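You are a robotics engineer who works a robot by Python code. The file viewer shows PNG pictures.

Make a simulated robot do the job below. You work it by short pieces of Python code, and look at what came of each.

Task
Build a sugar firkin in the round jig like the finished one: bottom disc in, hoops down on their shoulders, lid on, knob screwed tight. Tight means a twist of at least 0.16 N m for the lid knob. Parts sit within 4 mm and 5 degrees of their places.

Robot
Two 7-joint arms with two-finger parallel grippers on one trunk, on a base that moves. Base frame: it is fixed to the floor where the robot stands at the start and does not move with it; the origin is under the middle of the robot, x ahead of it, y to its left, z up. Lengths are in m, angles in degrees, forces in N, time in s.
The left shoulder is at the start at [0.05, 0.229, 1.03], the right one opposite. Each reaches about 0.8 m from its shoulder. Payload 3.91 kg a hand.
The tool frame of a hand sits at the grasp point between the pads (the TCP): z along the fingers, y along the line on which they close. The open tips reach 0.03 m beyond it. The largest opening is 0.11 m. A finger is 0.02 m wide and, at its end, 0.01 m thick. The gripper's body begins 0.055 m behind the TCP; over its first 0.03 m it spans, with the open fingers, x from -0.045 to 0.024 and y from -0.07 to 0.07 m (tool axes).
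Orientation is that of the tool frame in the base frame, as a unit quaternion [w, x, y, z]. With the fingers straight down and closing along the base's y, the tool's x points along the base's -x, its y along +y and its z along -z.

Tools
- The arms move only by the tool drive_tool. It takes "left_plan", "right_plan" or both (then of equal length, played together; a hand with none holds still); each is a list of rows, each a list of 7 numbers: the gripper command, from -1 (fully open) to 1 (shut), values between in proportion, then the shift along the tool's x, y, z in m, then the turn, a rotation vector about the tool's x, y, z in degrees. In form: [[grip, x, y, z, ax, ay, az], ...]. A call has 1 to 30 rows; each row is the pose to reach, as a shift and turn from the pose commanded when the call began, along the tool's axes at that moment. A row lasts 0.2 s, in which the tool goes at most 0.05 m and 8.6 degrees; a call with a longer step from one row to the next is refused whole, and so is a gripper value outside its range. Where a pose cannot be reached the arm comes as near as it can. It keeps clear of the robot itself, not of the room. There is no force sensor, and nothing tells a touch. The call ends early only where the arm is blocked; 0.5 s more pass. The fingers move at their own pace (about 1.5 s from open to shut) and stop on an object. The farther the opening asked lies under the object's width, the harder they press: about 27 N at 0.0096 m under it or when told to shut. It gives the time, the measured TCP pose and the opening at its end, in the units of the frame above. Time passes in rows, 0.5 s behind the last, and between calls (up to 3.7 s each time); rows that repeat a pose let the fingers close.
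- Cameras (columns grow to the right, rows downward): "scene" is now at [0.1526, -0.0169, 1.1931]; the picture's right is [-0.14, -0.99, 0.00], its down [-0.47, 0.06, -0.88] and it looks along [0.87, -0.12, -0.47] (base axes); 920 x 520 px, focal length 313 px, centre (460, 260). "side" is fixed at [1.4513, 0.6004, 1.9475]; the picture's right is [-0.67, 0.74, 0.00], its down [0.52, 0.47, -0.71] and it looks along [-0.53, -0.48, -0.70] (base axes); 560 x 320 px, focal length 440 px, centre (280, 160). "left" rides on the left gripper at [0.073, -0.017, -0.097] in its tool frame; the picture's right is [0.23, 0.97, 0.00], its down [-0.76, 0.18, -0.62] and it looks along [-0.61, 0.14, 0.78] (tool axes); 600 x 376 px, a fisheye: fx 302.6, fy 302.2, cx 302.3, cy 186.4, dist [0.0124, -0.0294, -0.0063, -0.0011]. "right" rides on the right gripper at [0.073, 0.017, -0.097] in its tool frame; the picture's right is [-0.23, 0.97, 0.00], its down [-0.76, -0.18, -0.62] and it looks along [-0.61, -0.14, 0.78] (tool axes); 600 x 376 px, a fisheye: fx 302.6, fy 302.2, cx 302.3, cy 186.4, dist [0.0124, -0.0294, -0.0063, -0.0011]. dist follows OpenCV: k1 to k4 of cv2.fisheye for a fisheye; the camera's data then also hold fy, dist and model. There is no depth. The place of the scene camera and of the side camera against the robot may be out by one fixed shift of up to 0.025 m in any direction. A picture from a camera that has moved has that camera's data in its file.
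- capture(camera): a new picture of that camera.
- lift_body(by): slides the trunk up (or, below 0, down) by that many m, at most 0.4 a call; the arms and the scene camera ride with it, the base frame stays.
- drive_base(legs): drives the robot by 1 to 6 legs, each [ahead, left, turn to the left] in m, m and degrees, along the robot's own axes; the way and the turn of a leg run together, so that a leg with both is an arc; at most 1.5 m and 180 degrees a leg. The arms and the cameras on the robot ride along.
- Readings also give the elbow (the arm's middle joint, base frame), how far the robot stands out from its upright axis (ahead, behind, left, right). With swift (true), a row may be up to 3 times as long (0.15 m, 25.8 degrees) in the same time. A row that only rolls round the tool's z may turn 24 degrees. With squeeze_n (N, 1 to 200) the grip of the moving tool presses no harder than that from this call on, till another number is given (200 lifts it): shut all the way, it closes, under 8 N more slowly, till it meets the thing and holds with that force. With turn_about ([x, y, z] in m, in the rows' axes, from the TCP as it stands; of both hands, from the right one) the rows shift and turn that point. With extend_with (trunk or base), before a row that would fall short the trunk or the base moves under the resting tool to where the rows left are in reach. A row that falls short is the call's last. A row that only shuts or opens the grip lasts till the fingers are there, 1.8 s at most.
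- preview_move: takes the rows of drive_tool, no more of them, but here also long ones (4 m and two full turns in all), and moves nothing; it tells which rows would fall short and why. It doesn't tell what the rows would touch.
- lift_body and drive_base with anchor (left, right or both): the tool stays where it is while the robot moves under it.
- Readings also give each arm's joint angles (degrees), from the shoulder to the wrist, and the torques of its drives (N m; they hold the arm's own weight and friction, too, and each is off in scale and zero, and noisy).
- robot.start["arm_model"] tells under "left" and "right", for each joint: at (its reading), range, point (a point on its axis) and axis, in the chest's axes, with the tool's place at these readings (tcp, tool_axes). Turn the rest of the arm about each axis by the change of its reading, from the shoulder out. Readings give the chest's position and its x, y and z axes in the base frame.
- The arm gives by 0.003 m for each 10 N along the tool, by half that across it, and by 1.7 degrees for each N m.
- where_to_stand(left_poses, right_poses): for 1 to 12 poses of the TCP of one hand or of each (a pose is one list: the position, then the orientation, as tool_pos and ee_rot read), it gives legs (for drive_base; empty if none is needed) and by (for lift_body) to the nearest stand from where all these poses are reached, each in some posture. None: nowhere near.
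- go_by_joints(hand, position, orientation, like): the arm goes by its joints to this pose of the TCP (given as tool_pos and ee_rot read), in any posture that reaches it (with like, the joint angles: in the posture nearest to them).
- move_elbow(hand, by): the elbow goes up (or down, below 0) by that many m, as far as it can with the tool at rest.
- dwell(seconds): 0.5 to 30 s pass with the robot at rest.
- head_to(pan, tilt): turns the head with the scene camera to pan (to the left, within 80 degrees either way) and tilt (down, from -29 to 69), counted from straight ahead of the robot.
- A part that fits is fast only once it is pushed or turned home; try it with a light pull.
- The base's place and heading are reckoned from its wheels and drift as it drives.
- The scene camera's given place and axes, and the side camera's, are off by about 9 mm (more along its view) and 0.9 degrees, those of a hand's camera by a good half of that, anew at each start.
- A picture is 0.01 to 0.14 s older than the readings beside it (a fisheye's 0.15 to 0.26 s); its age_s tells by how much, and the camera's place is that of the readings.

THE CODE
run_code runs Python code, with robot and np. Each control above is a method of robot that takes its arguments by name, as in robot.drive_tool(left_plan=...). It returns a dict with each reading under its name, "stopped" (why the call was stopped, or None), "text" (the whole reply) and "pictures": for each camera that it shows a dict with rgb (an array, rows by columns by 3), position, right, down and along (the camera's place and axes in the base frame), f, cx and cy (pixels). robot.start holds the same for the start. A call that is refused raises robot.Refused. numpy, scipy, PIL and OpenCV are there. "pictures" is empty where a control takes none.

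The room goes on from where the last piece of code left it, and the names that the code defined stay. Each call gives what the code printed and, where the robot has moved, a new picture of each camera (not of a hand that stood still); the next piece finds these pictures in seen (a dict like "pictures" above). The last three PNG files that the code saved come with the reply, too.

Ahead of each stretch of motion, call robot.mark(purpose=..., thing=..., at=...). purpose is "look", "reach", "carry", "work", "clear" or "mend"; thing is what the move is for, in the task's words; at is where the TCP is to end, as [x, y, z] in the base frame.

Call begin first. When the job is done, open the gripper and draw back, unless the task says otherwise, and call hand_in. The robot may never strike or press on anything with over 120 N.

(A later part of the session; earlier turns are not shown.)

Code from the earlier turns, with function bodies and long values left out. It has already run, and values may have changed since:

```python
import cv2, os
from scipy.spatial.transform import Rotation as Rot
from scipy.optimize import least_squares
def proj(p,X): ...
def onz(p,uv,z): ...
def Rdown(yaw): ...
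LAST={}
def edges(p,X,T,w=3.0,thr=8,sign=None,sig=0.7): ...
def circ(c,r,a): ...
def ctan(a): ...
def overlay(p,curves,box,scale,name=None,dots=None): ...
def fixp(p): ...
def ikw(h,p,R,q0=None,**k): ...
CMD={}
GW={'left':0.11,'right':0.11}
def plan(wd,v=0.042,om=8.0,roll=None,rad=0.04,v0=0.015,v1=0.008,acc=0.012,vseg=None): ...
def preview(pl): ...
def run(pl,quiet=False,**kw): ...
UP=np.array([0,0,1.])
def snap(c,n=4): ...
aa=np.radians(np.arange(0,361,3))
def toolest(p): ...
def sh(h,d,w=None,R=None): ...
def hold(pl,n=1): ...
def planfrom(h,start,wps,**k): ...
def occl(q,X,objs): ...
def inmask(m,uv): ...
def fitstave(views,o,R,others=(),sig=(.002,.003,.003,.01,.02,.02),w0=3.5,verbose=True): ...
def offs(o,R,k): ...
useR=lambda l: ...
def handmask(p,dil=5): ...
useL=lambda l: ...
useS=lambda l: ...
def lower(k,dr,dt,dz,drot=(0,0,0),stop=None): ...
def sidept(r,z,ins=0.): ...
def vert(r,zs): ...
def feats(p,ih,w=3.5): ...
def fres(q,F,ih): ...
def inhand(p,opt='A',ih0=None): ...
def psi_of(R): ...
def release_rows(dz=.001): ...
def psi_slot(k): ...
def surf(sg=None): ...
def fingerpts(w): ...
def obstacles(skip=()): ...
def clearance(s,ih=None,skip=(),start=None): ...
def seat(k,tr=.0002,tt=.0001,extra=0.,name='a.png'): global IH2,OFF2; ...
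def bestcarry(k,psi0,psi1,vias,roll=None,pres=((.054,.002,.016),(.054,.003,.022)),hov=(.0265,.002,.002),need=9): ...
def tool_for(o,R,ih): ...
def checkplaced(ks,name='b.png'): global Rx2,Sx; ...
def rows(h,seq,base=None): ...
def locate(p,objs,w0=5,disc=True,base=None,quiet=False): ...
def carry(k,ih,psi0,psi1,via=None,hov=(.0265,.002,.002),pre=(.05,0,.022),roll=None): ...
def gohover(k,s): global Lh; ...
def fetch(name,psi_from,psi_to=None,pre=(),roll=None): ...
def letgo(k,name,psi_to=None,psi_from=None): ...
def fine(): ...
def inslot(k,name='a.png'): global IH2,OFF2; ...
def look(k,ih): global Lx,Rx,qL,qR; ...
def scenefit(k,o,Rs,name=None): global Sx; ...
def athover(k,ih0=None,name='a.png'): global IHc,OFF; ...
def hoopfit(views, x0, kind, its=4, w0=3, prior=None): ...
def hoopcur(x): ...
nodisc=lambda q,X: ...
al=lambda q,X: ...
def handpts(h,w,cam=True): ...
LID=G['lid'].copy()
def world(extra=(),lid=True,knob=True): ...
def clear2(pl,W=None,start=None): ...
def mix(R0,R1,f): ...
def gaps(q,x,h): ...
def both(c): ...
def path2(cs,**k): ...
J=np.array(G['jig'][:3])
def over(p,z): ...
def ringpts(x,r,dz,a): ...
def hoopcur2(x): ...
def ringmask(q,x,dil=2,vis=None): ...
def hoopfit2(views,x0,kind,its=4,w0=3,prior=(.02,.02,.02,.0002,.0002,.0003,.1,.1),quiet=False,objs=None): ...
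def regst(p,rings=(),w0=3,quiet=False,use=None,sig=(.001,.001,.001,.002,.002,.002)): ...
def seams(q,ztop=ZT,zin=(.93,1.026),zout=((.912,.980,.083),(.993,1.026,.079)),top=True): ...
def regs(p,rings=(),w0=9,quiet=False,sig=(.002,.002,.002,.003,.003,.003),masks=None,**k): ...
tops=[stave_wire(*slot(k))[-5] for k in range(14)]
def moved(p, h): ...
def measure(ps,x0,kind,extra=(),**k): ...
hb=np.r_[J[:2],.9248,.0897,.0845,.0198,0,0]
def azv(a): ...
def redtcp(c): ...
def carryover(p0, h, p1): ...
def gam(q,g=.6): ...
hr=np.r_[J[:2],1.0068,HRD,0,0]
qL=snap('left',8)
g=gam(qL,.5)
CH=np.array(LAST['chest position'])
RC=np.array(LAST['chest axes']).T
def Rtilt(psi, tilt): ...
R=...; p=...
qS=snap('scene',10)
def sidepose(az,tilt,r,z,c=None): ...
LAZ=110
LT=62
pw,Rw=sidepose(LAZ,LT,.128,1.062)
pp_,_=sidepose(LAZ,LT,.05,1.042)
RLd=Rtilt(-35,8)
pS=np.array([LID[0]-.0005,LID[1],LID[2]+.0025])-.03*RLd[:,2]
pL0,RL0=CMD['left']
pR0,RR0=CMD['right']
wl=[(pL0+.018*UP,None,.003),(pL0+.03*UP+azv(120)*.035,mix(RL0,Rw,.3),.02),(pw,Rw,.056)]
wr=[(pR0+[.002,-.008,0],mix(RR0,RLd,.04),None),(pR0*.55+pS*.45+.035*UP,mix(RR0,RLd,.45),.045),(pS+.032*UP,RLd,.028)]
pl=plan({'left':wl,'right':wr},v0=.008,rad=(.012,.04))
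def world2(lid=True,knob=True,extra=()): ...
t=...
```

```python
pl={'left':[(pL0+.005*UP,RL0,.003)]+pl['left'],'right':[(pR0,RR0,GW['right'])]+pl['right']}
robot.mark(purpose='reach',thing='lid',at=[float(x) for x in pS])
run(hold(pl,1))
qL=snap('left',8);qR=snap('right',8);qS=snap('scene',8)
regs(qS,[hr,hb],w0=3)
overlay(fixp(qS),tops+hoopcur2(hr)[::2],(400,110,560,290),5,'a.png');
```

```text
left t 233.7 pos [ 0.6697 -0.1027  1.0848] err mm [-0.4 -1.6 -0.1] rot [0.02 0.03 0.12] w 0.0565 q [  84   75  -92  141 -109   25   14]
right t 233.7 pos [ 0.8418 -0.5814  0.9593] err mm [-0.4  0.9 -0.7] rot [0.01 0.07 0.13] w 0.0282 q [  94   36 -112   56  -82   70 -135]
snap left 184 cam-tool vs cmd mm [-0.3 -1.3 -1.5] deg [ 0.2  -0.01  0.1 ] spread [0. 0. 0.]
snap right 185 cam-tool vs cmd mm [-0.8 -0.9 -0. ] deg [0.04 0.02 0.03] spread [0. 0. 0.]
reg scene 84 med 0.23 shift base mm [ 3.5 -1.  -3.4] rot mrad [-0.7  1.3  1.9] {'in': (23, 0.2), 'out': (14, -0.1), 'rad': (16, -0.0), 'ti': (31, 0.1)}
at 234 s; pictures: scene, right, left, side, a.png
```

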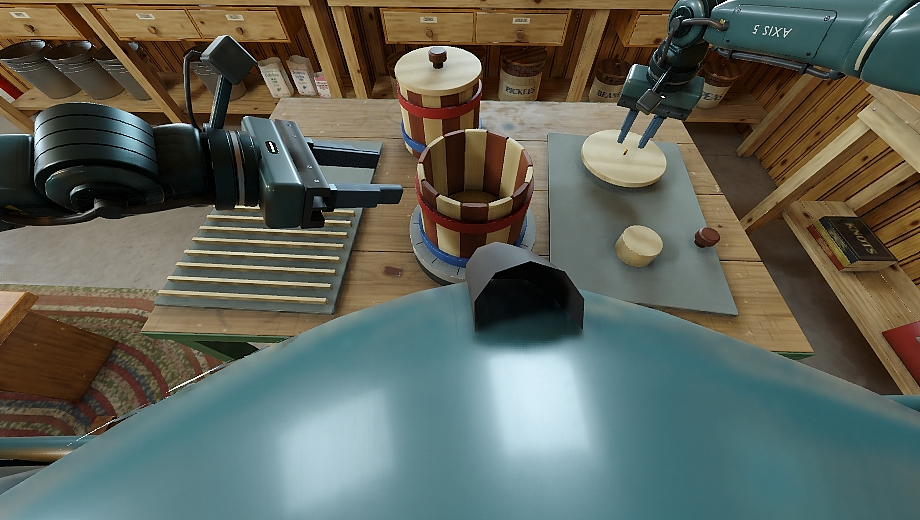

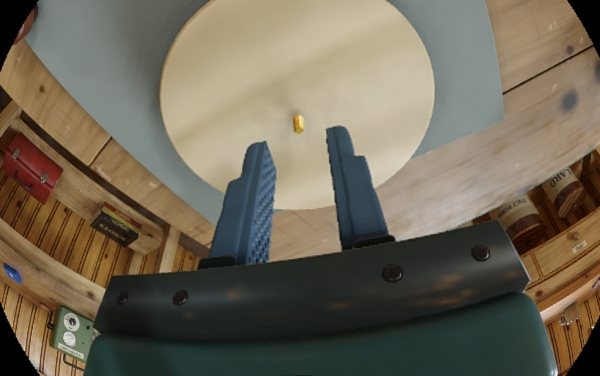

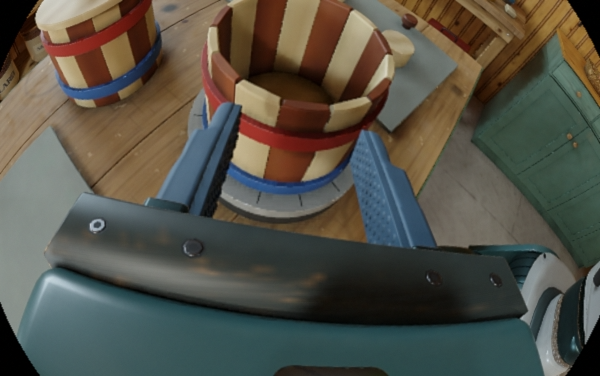

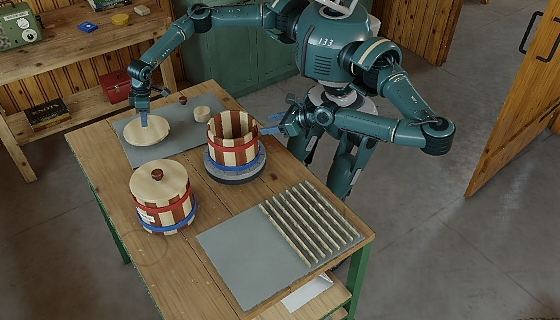

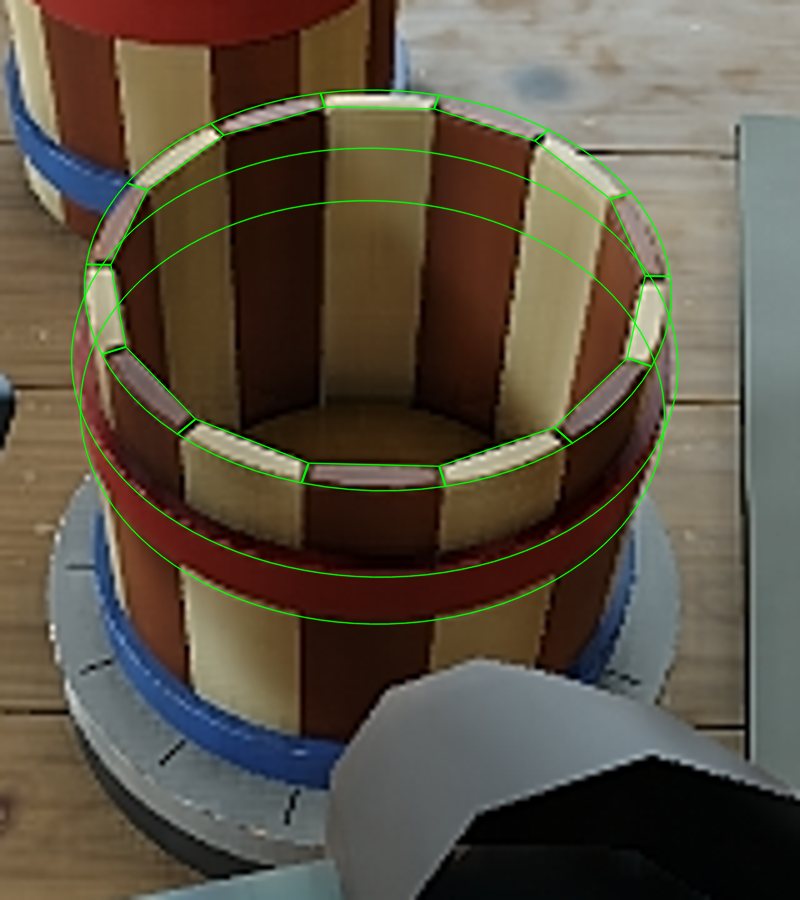

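```python
regs(qL,[hr,hb],w0=6)
overlay(fixp(qL),tops+hoopcur2(hr)[::2]+hoopcur2(hb)[::2],(180,0,410,230),4.5,'a.png')
def lidfit(views,x0,w0=5,prior=(.02,.02,.02,.0002,.05,.05),its=4,cond=None,quiet=False):
    """x: cx,cy,ztop,r,tx,ty; top edge where it is the outline or seen against the side"""
    x0=np.array(x0,float); x=x0.copy(); a=np.radians(np.arange(0,360,2.5)); P=lambda x,a,dz=0:ringpts([*x[:3],0,0,0,*x[4:6]],x[3],dz,a)
    for it in range(its):
        obs=[]
        for p in views:
            q=fixp(p); m=handmask(p,3); X=P(x,a); D=q['position']-X; fc=(D*(X-x[:3])).sum(1)/x[3]/np.linalg.norm(D,axis=1)
            uv,n,ok=edges(q,X,ctan(a),w0 if it==0 else 1.5,8); ok&=~inmask(m,uv)&((fc<-.05)|(fc>.3))
            if cond: ok&=cond(p,X,uv,fc)
            obs.append((q,a[ok],uv[ok],n[ok]))
        f=lambda x:np.concatenate([((proj(q,P(x,a_))-uv)*n).sum(1) for q,a_,uv,n in obs if len(a_)]+[(x-x0)/prior])
        s=least_squares(f,x,loss='cauchy',f_scale=.5,x_scale=.001); x=s.x
    for (q,a_,uv,n),p in zip(obs,views):
        p['ldots']=uv
        if not quiet and len(a_): print('  ',q['cam'],len(a_),np.median(np.abs(((proj(q,P(x,a_))-uv)*n).sum(1))).round(2),end=';')
    if not quiet: print('lid',x[:4],np.degrees(x[4:]).round(2))
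    return x
xl=lidfit([qR],[*LID[:4],0,0],prior=(.02,.02,.02,.0002,.003,.003))
xl2=lidfit([qR,qS],xl,w0=3,prior=(.02,.02,.02,.002,.003,.003))
overlay(fixp(qR),[circ(xl[:3],xl[3],aa),circ(xl[:3],.003,aa),circ(xl[:3]+.012*UP,.003,aa)],(150,0,450,220),3.5,'b.png',qR['ldots'])
overlay(fixp(qR),[circ(xl[:3],.003,aa),circ(xl[:3]+.012*UP,.003,aa)],(275,100,325,150),16,'c.png');
```

```text
reg left 79 med 0.39 shift base mm [-0.3 -0.6 -1.6] rot mrad [1.5 0.9 1.9] {'in': (23, -0.1), 'out': (16, -0.0), 'rad': (14, 0.7), 'ti': (26, 0.2)}
   right 81 0.1;lid [ 0.846  -0.5865  0.8976  0.0828] [-0.1  -0.07]
   right 77 0.25;   scene 90 0.22;lid [ 0.8497 -0.5893  0.8921  0.086 ] [-0.11  1.17]
at 234 s; pictures: a.png, b.png, c.png
```

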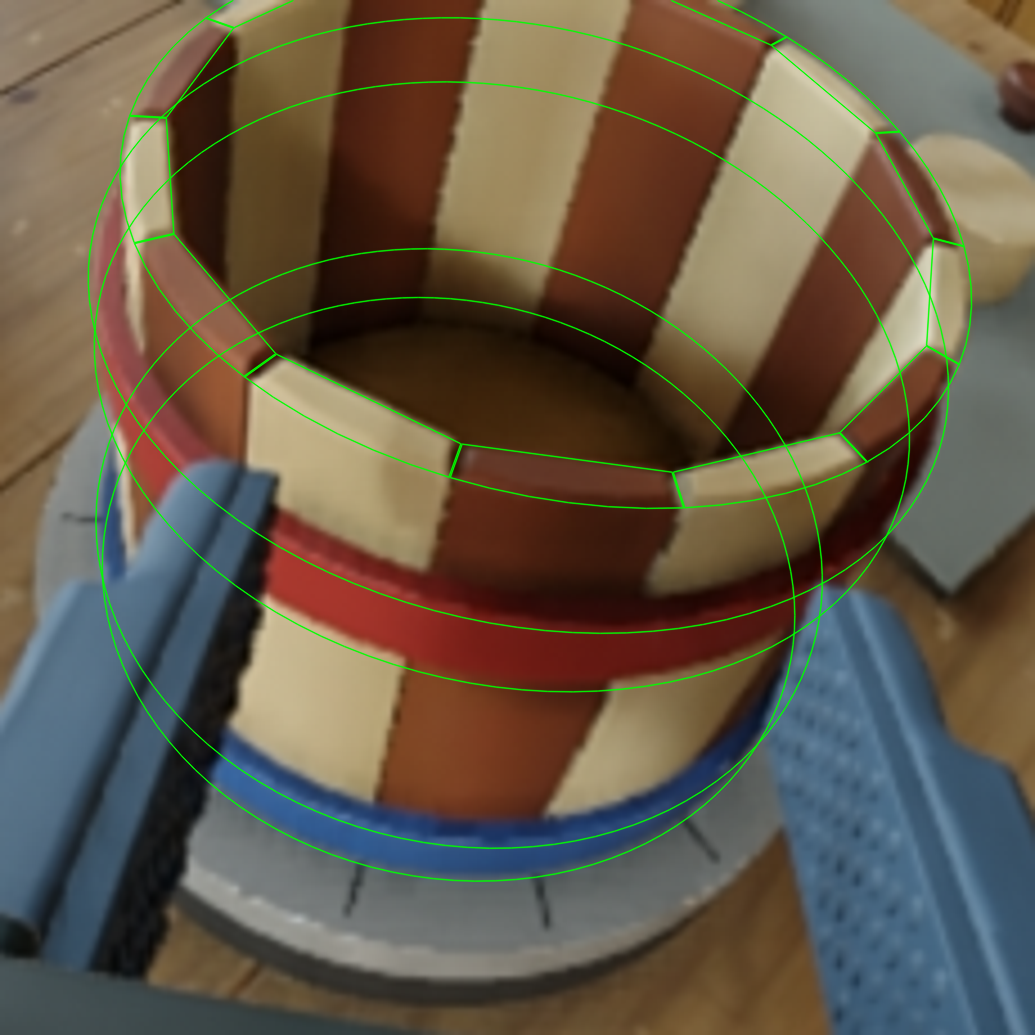

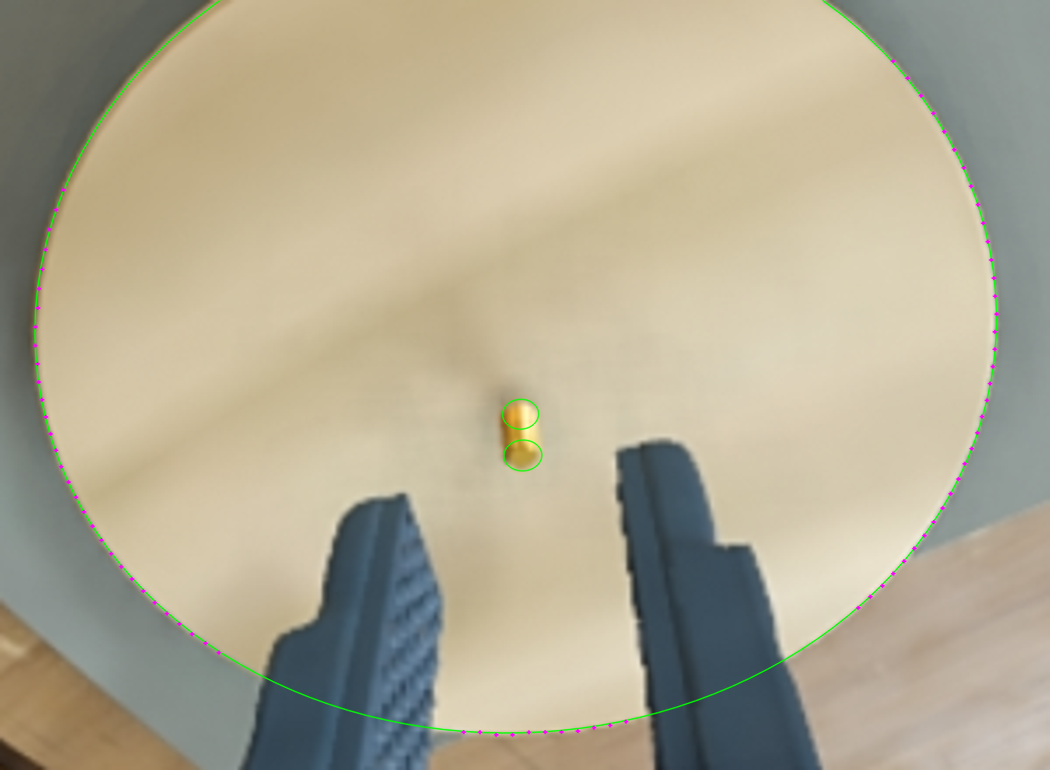

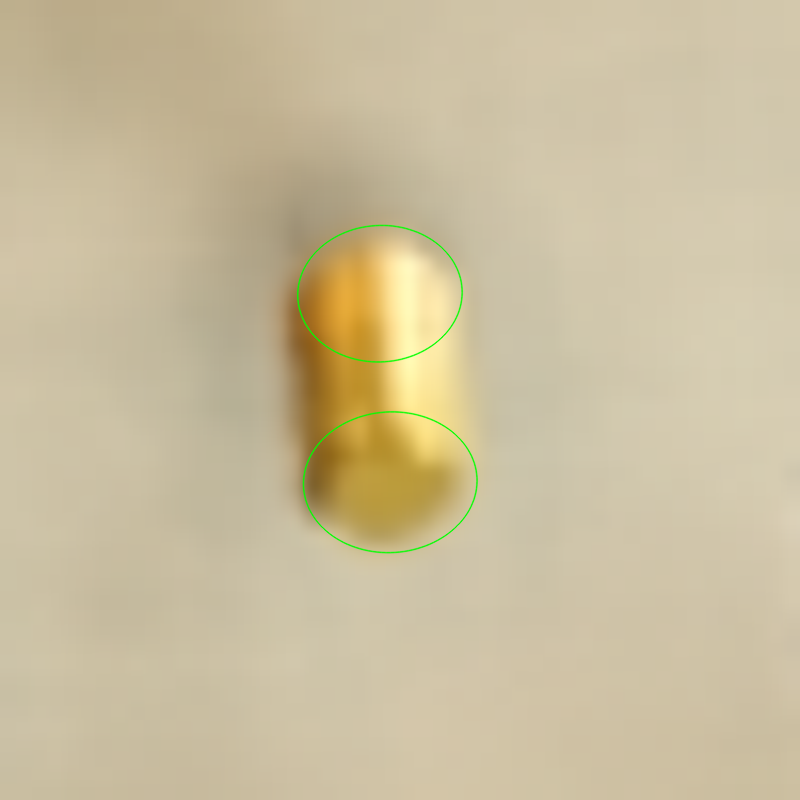

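```python
qRa=qR
t,Rt=toolest(qR); q=fixp(qR)
st=onz(q,proj(q,xl[:3][None]),.8965)[0]; print(st)
tg=st+.0024*UP-.03*RLd[:,2]; pg=CMD['right'][0]+(tg-t)*1.0; pg=(pg+tg)/2
print(tg,t,pg)
dn=plan({'right':[(pg+.012*UP,None,.022),(pg,None,.016)]},v=.014,v0=.008,v1=.004,rad=.006)
dn['right']+=[(pg,RLd,0.)]
run(dn)
qR=snap('right',8)
x2l=lidfit([qRa,qR],xl,w0=4,prior=(.02,.02,.02,.003,.003,.003))
x3l=lidfit([qR],x2l,w0=3,prior=(.02,.02,.02,.0001,.03,.03))
t,Rt=toolest(qR); print('lid centre in tool',Rt.T@(x3l[:3]-t),'tip above lid',(t+.03*Rt[:,2]-x3l[:3]))
```

```text
[ 0.8465 -0.5871  0.8965]
[ 0.8431 -0.5847  0.9286] [ 0.8414 -0.5832  0.9599] [ 0.8435 -0.5842  0.9286]
right t 234.9 pos [ 0.8441 -0.5827  0.9321] err mm [0.6 1.5 3.5] rot [-0.02 -0.04  0.13] w 0.0049 q [  90   34 -111   53  -82   68 -136]
snap right 187 cam-tool vs cmd mm [ 0.9 -0.3  4. ] deg [ 0.05 -0.05  0.13] spread [0. 0. 0.]
   right 81 0.54;   right 82 0.21;lid [ 0.8458 -0.5856  0.8991  0.0823] [ 0.   -0.15]
   right 85 0.13;lid [ 0.8459 -0.5854  0.8989  0.0823] [-0.32 -0.4 ]
lid centre in tool [0.003  0.0001 0.0337] tip above lid [ 0.0019 -0.0015  0.004 ]
at 235 s; pictures: scene, right, side
```

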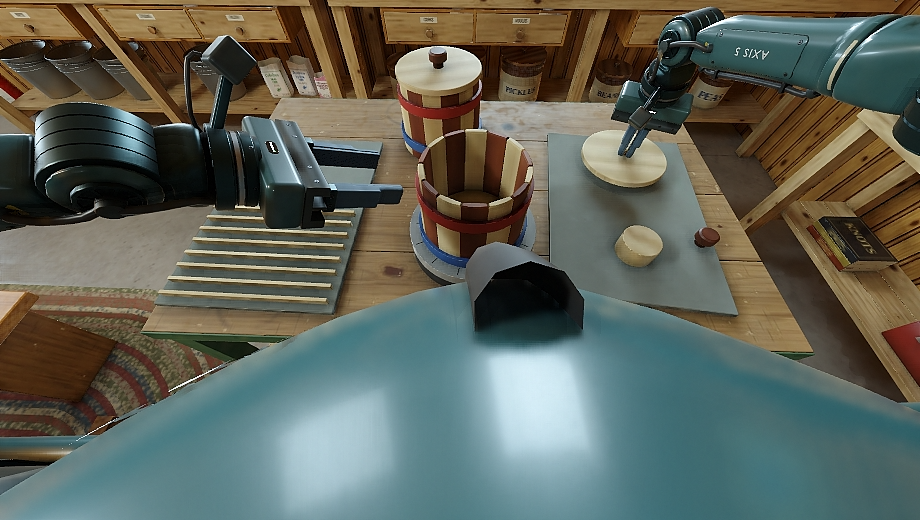

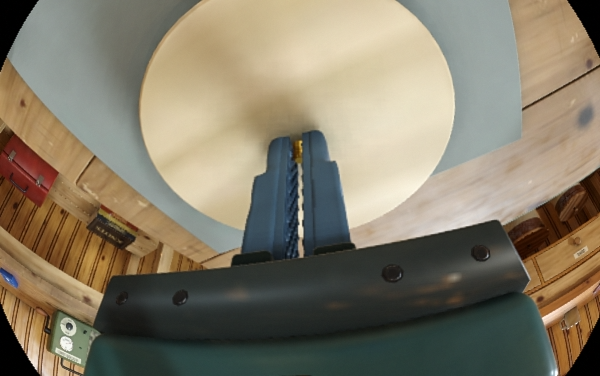

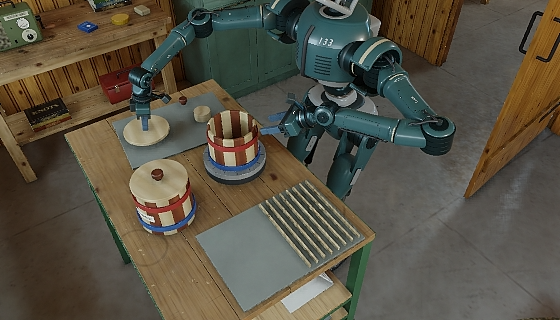

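```python
robot.mark(purpose='carry',thing='lid',at=[float(x) for x in np.r_[J[:2],1.042]-RLd@[.003,0,.0337]])
pl=plan({'right':[sh('right',[0,0,.02]),sh('right',[-.008,.012,.07])]},v=.022,v0=.005,v1=.012,acc=.007,rad=.015)
run(hold(pl,1))
qRb=qR; qR=snap('right',8); qS=snap('scene',6); qL=snap('left',6)
t,Rt=toolest(qR); x0=np.r_[t+Rt@[.003,0,.0337],.0823,0,0]
xl4=lidfit([qR],x0,w0=5,prior=(.02,.02,.02,.0001,.1,.1)); print('lid centre in tool',Rt.T@(xl4[:3]-t))
overlay(fixp(qS),[],(570,70,730,210),6,'a.png'); qD=snap('side',8); overlay(fixp(qD),[],(110,80,200,160),10,'b.png');
```

```text
right t 236.3 pos [ 0.8368 -0.572   0.9985] err mm [ 1.3  0.2 -0.1] rot [-0.09  0.1   0.01] w 0.0049 q [  99   37 -113   61  -81   73 -132]
snap right 188 cam-tool vs cmd mm [ 0.2 -0.4 -0.9] deg [-0.05  0.14  0.11] spread [0. 0. 0.]
snap left 190 cam-tool vs cmd mm [-0.4 -1.4 -1.6] deg [ 0.26 -0.01  0.05] spread [0. 0. 0.]
   right 83 0.13;lid [ 0.8383 -0.5736  0.964   0.0823] [-0.52  0.48]
lid centre in tool [0.0019 0.0008 0.0338]
at 236 s; pictures: scene, right, side, a.png, b.png
```

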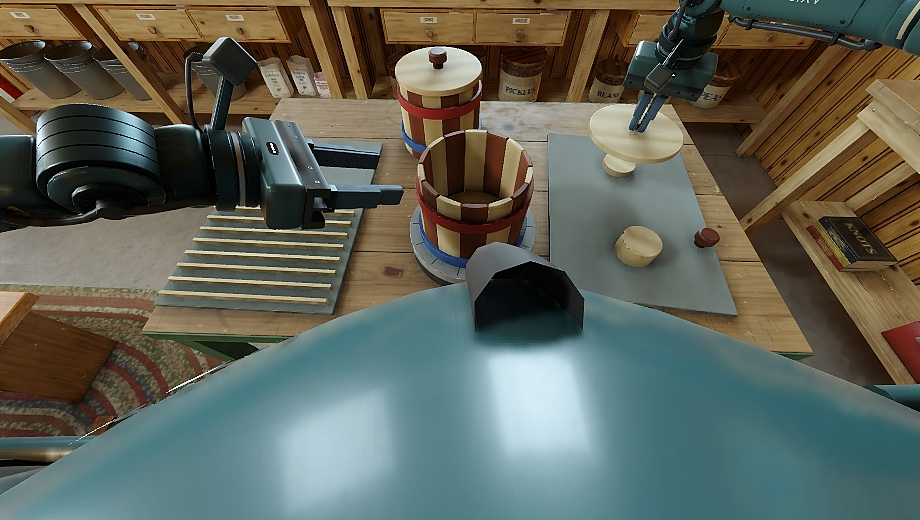

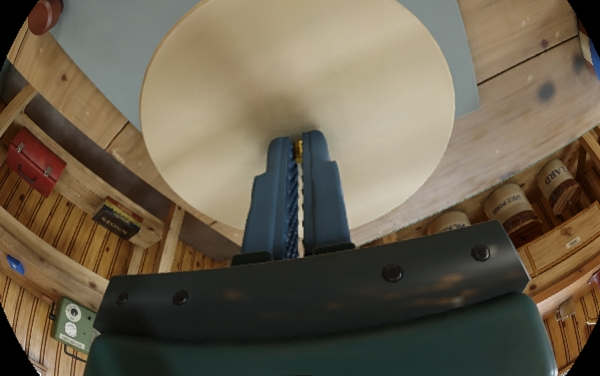

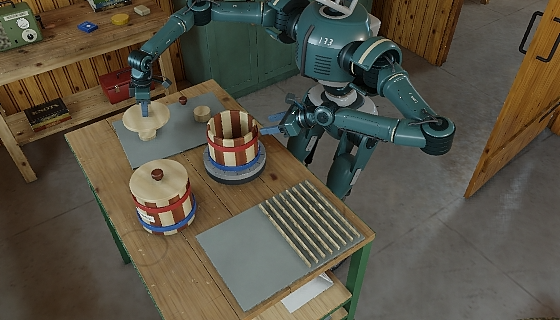

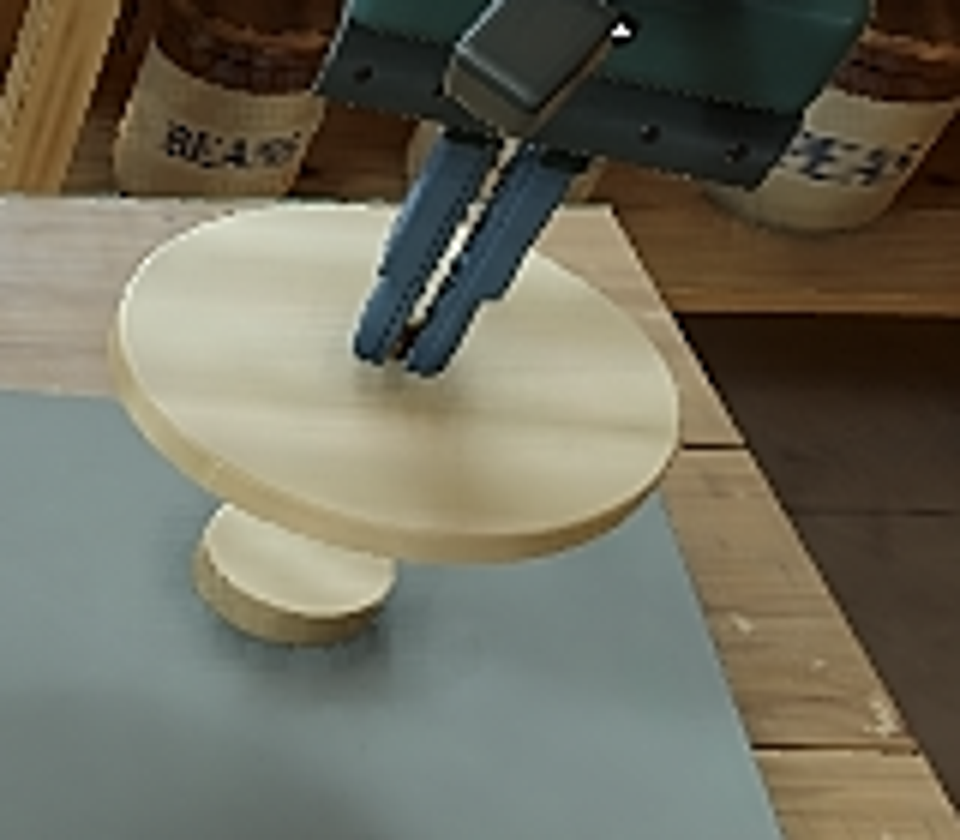

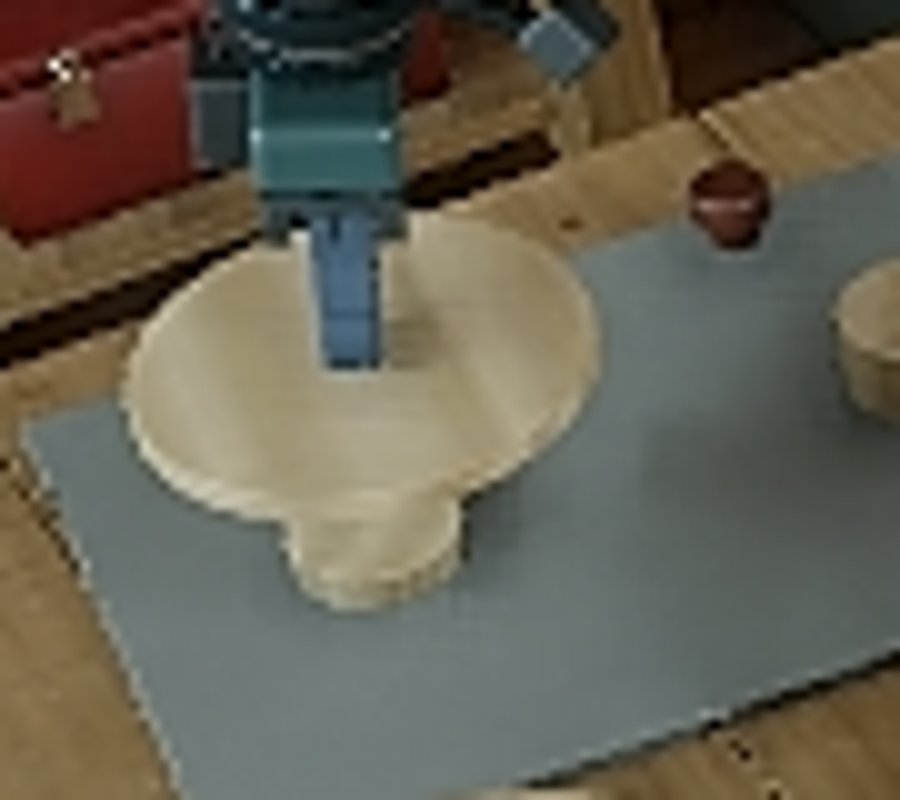

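```python
q=fixp(qS); regs(qS,[hr,hb],w0=3); q=fixp(qS)
zs=np.arange(.86,.90,.0005); u=np.array([570+298/6-.5,70+561/6-.5]); u2=np.array([570+287/6-.5,70+587/6-.5])
P=proj(q,np.c_[np.full(len(zs),.846),np.full(len(zs),-.586),zs]); print('stand top z',zs[np.linalg.norm(P-u,axis=1).argmin()],'foot z',zs[np.linalg.norm(P-u2,axis=1).argmin()])
lin=np.array([.0025,.0004,.0338])
pe=np.r_[J[:2],1.059]-RLd@lin+[0,.001,0]
p0=CMD['right'][0]
pl=plan({'right':[(np.r_[p0[:2]+.22*(pe-p0)[:2],pe[2]+.014],None,None),(np.r_[pe[:2]+[.003,-.01],pe[2]+.014],None,None),(pe,None,None)]},v=.03,v0=.008,v1=.004,acc=.006,rad=(.06,.012))
preview(pl); Wd=world2(lid=False); clear2({'left':[(CMD['left'][0],CMD['left'][1],GW['left'])]*len(pl['right']),'right':pl['right']},Wd)
print('lid',[int(Wd.query(np.vstack([circ(p+R@lin-.02*UP,r,aa) for r in(.083,.06,.03)]))[0].min()*1e3) for p,R,w in pl['right']])
```

```text
reg scene 83 med 0.22 shift base mm [ 4.  -0.8 -3.4] rot mrad [-0.8  1.9  1.9] {'in': (21, 0.1), 'out': (14, -0.1), 'rad': (16, 0.4), 'ti': (32, 0.1)}
stand top z 0.8729999999999986 foot z 0.8619999999999998
17 rows: every row is in reach
left [60 60 60 60 60 60 60 60 60 60 60 60 60 60 60 60 60]
right [164 162 162 165 165 162 148 121  94  69  50  44  46  52  62  64  64]
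between [343 335 325 313 300 282 260 235 211 188 166 145 122  99  82  73  71]
lid [128, 134, 144, 138, 119, 99, 74, 46, 24, 21, 21, 21, 21, 21, 19, 12, 7]
at 236 s; pictures: scene, side
```

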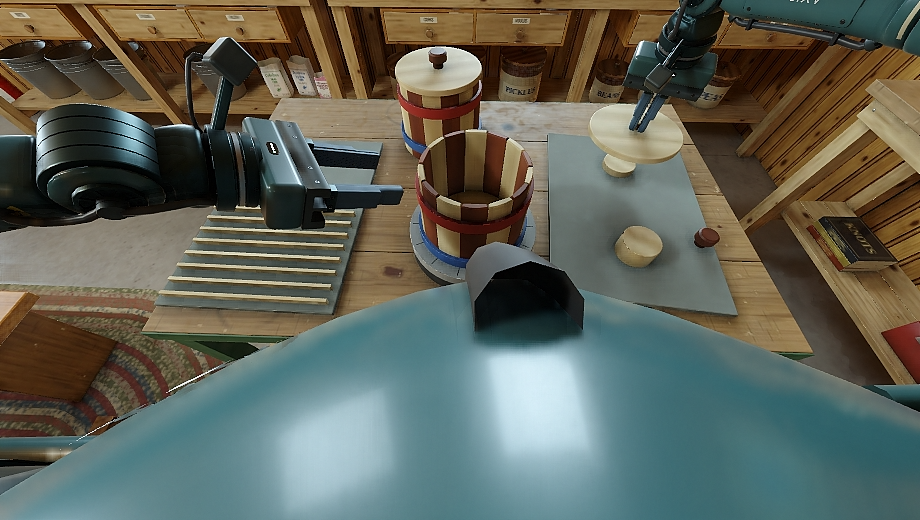

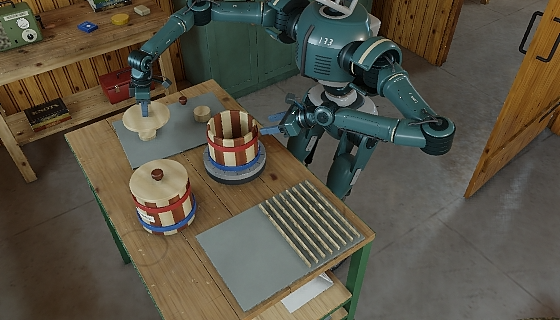

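```python
pe=np.r_[J[:2],1.064]-RLd@lin+[0,.001,0]
pl=plan({'right':[(np.r_[p0[:2]+.2*(pe-p0)[:2],pe[2]+.012],None,None),(np.r_[pe[:2]+[.003,-.01],pe[2]+.012],None,None),(pe,None,None)]},v=.03,v0=.008,v1=.004,acc=.006,rad=(.06,.012))
print('lid',[int(Wd.query(np.vstack([circ(p+R@lin-.024*UP,r,aa) for r in(.083,.06,.03)]))[0].min()*1e3) for p,R,w in pl['right']])
qL0=snap('left',10); regs(qL0,[hr,hb],w0=6); qS0=qS
run(hold(pl,2))
qR=snap('right',8); qS=snap('scene',8); qL=snap('left',8)
```

```text
lid [126, 132, 143, 141, 123, 103, 77, 49, 25, 20, 20, 20, 20, 20, 19, 13, 8]
snap left 192 cam-tool vs cmd mm [-0.4 -1.4 -1.6] deg [ 0.26 -0.01  0.05] spread [0. 0. 0.]
reg left 75 med 0.37 shift base mm [-0.3 -1.  -1.2] rot mrad [1.8 2.6 8.2] {'in': (23, -0.0), 'out': (15, 0.0), 'rad': (13, 0.7), 'ti': (24, 0.2)}
right t 240.2 pos [ 0.7216 -0.2387  1.0981] err mm [2.3 1.3 0.3] rot [0.05 0.17 0.01] w 0.0049 q [ 115   14 -106   96  -74   81  -78]
snap right 193 cam-tool vs cmd mm [-0.5 -0.3  0.9] deg [ 0.01 -0.04  0.11] spread [0. 0. 0.]
snap left 195 cam-tool vs cmd mm [-0.3 -1.4 -1.6] deg [ 0.27 -0.01  0.05] spread [0. 0. 0.]
at 240 s; pictures: scene, right, side
```

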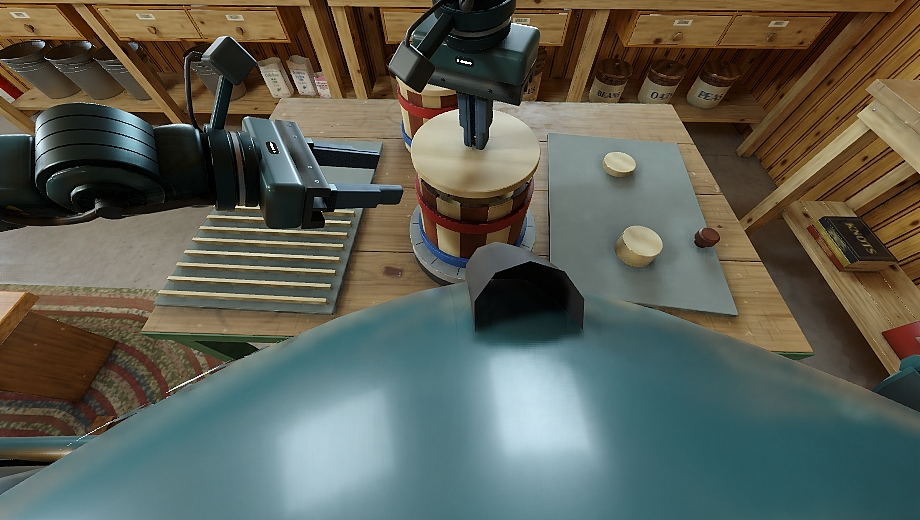

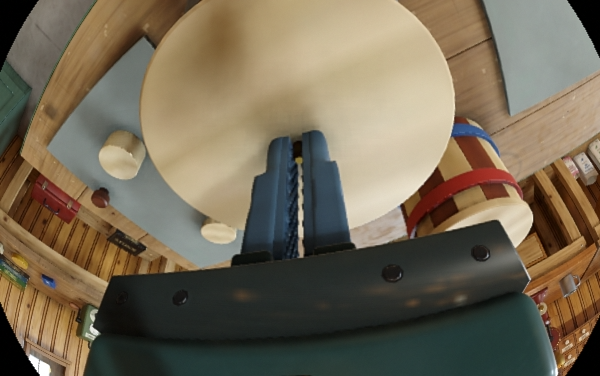

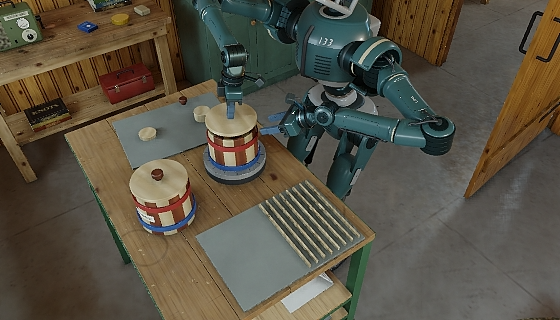

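```python
def imshift(a,b,box):
    A=cv2.cvtColor(a['rgb'],cv2.COLOR_RGB2GRAY).astype(np.float32)[box[1]:box[3],box[0]:box[2]]; B=cv2.cvtColor(b['rgb'],cv2.COLOR_RGB2GRAY).astype(np.float32)[box[1]:box[3],box[0]:box[2]]
    return cv2.findTransformECC(A,B,np.eye(2,3,dtype=np.float32),cv2.MOTION_TRANSLATION)[1][:,2]
print(imshift(qL0,qL,(240,140,345,215)),imshift(qS0,qS,(412,225,465,280)),imshift(qS0,qS,(170,215,340,300)))
def samecam(p,ref):
    p=dict(p)
    for k in('position','right','down','along','dp'): p[k]=ref[k]
    return p
# a firmer registration of the left picture: add the jig ring and hoops
a=samecam(qL,qL0); b=samecam(qS,qS0); b['boxes']=[(385,0,545,110),(457,95,495,152)]
x0=np.r_[J[:2],1.064,.0823,0,0]
xa=lidfit([a],x0,w0=6,prior=(.02,.02,.02,.0001,.01,.01)); xb=lidfit([b],x0,w0=3,prior=(.02,.02,.02,.0001,.01,.01)); xc=lidfit([a,b],xa,w0=3,prior=(.02,.02,.02,.003,.01,.01))
xr_=lidfit([qR],x0,w0=5,prior=(.02,.02,.02,.0001,.01,.01))
for x in(xa,xb,xc,xr_): print(np.round((x[:2]-J[:2])*1e3,1),x[2:4])
lc=lambda x:[ringpts([*x[:3],0,0,0,*x[4:6]],x[3],dz,aa) for dz in(0,.01)]
overlay(fixp(a),lc(xc),(180,0,420,200),4.5,'a.png',a['ldots']); overlay(fixp(b),lc(xc),(400,95,560,250),6,'b.png',b['ldots']);overlay(gam(fixp(a)),[],(180,0,420,200),4.5,'c.png');
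```

```text
[ 0.0853 -0.118 ] [-0.0363 -0.1427] [-0.0899 -0.1584]
   left 36 0.25;lid [ 0.7218 -0.244   1.0615  0.0823] [-0.33 -0.66]
   scene 99 0.08;lid [ 0.7247 -0.241   1.0606  0.0823] [-0.07 -0.04]
   left 35 0.28;   scene 99 0.16;lid [ 0.7207 -0.2401  1.0638  0.0809] [-0.07 -0.47]
   right 79 0.1;lid [ 0.7214 -0.2412  1.065   0.0823] [-0.55  0.13]
[ 0.5 -2.1] [1.0615 0.0823]
[3.4 0.9] [1.0606 0.0823]
[-0.6  1.8] [1.0638 0.0809]
[0.  0.7] [1.065  0.0823]
at 240 s; pictures: a.png, b.png, c.png
```

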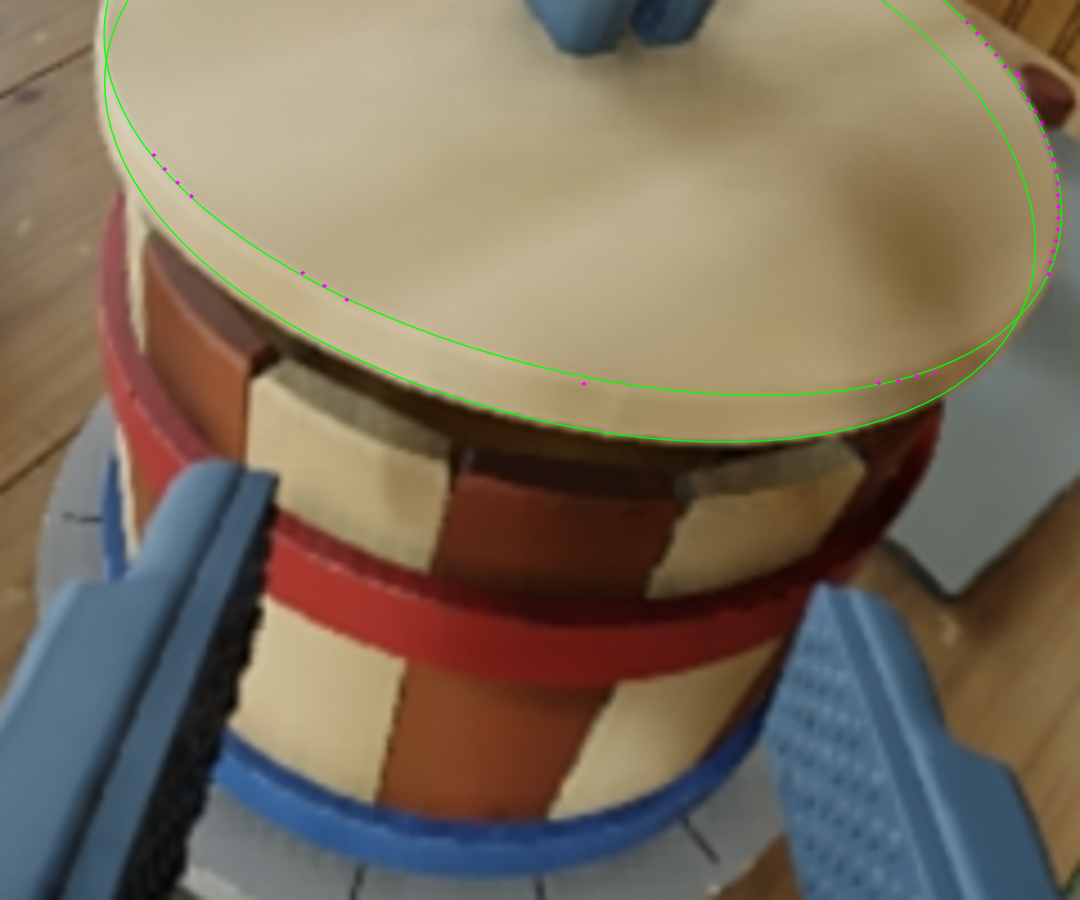

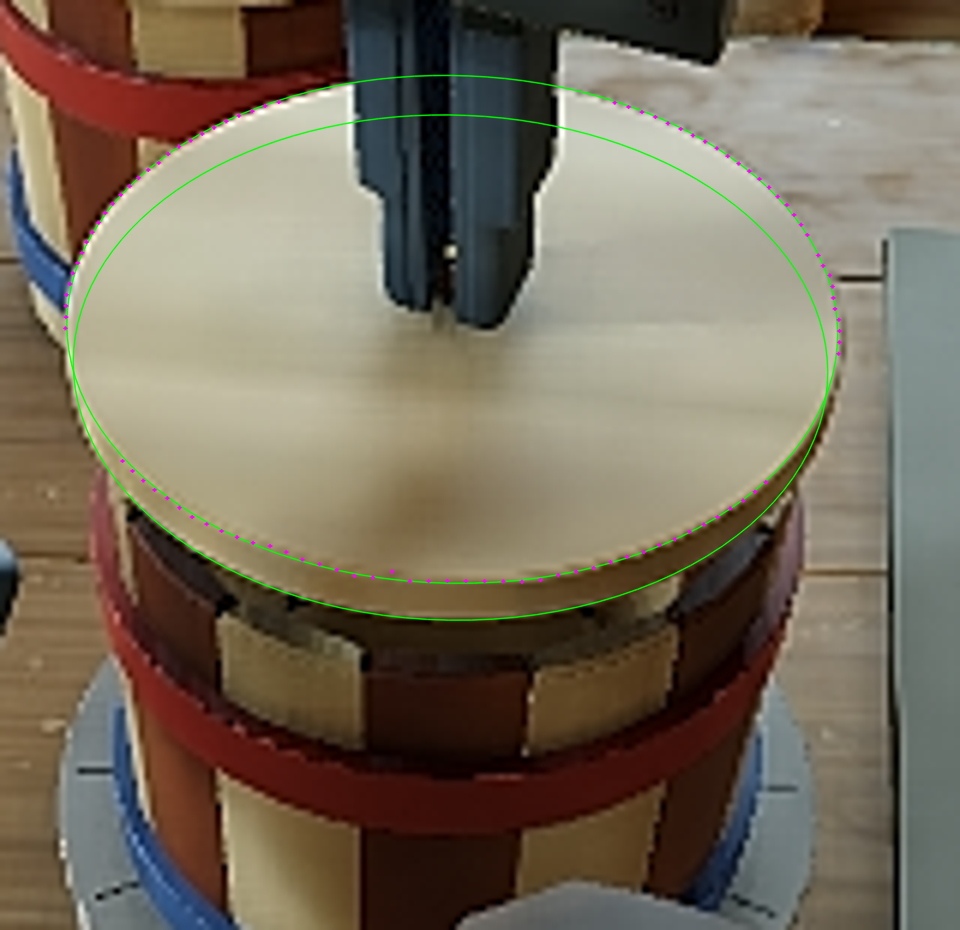

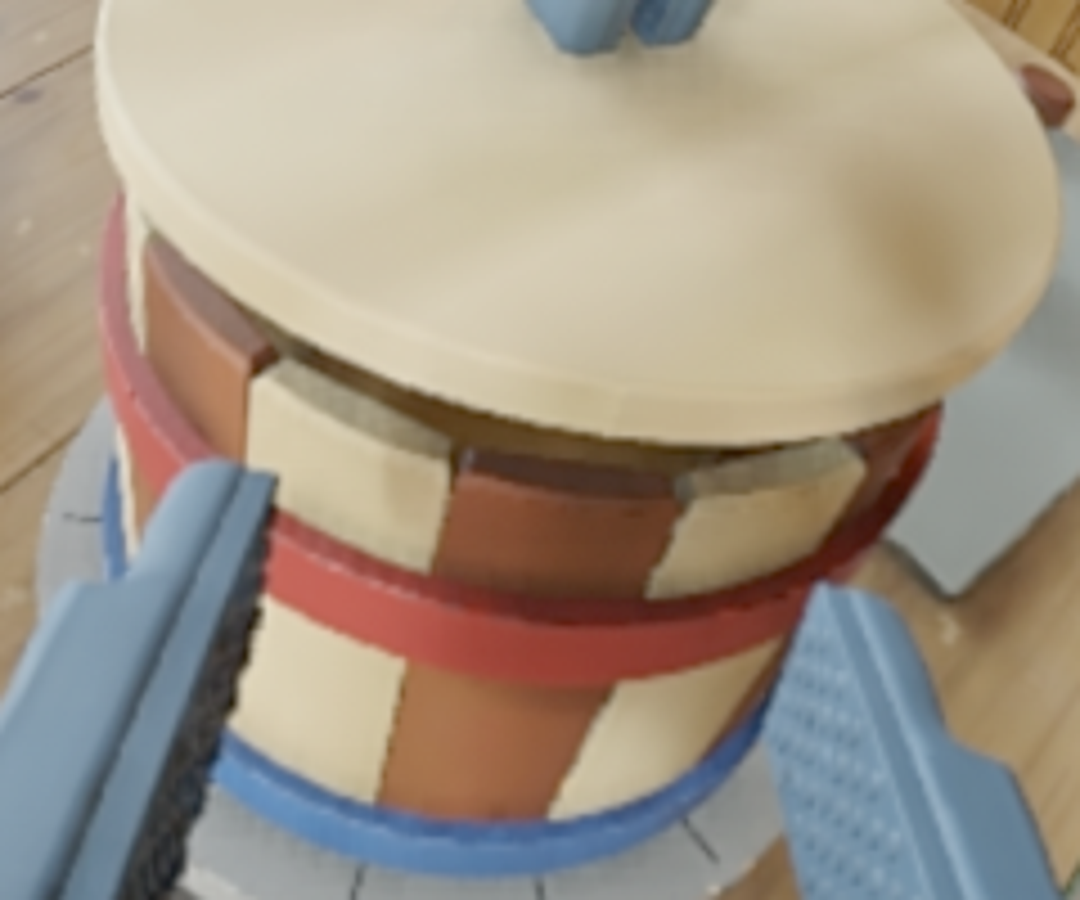

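```python
tq0=LAST['right_joint torques']
pl=plan({'right':[sh('right',[.0003,-.0014,-.004]),sh('right',[.0003,-.0014,-.0155])]},v=.004,v0=.003,v1=.003,rad=.002)
run(hold(pl,1))
print(tq0,LAST['right_joint torques'])
qR=snap('right',6); qS=snap('scene',8); qL=snap('left',8)
print(imshift(qL0,qL,(240,140,345,215)),imshift(qS0,qS,(412,225,465,280)))
a=samecam(qL,qL0); b=samecam(qS,qS0); b['boxes']=[(385,0,545,115),(457,95,495,162)]
x0=xc.copy(); x0[2]-=.0155
xc2=lidfit([a,b],x0,w0=3,prior=(.02,.02,.02,.001,.02,.02)); print(np.round((xc2[:2]-J[:2])*1e3,1))
t,Rt=toolest(qR); xr_=lidfit([qR],np.r_[t+Rt@lin,.0823,0,0],w0=5,prior=(.02,.02,.02,.0001,.1,.1)); print('lid centre in tool',Rt.T@(xr_[:3]-t))
overlay(gam(fixp(a)),[],(180,0,420,200),4.5,'a.png'); overlay(gam(fixp(b)),[],(400,95,560,250),6,'b.png');
```

```text
right t 241.3 pos [ 0.7203 -0.2406  1.0829] err mm [0.7 0.8 0.6] rot [0.04 0.17 0.12] w 0.0049 q [ 114   14 -107   96  -76   80  -77]
[14.1, 1.61, 7.13, -1.4, -0.03, -0.04, 0.05] [14.15, 0.82, 6.86, -1.08, -0.12, -0.14, 0.15]
snap right 196 cam-tool vs cmd mm [0.5 1.3 0.4] deg [-0.    0.12  0.18] spread [0. 0. 0.]
snap left 198 cam-tool vs cmd mm [-0.2 -1.3 -1.7] deg [ 0.27 -0.01  0.06] spread [0. 0. 0.]
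[ 0.1048 -0.0549] [-0.0207 -0.1327]
   left 61 0.75;   scene 101 0.15;lid [ 0.7198 -0.2414  1.0505  0.0806] [ 0.08 -0.18]
[-1.6  0.5]
   right 78 0.09;lid [ 0.7226 -0.2409  1.0489  0.0823] [-0.54  0.33]
lid centre in tool [0.0021 0.0008 0.0338]
at 241 s; pictures: scene, right, side, a.png, b.png
```

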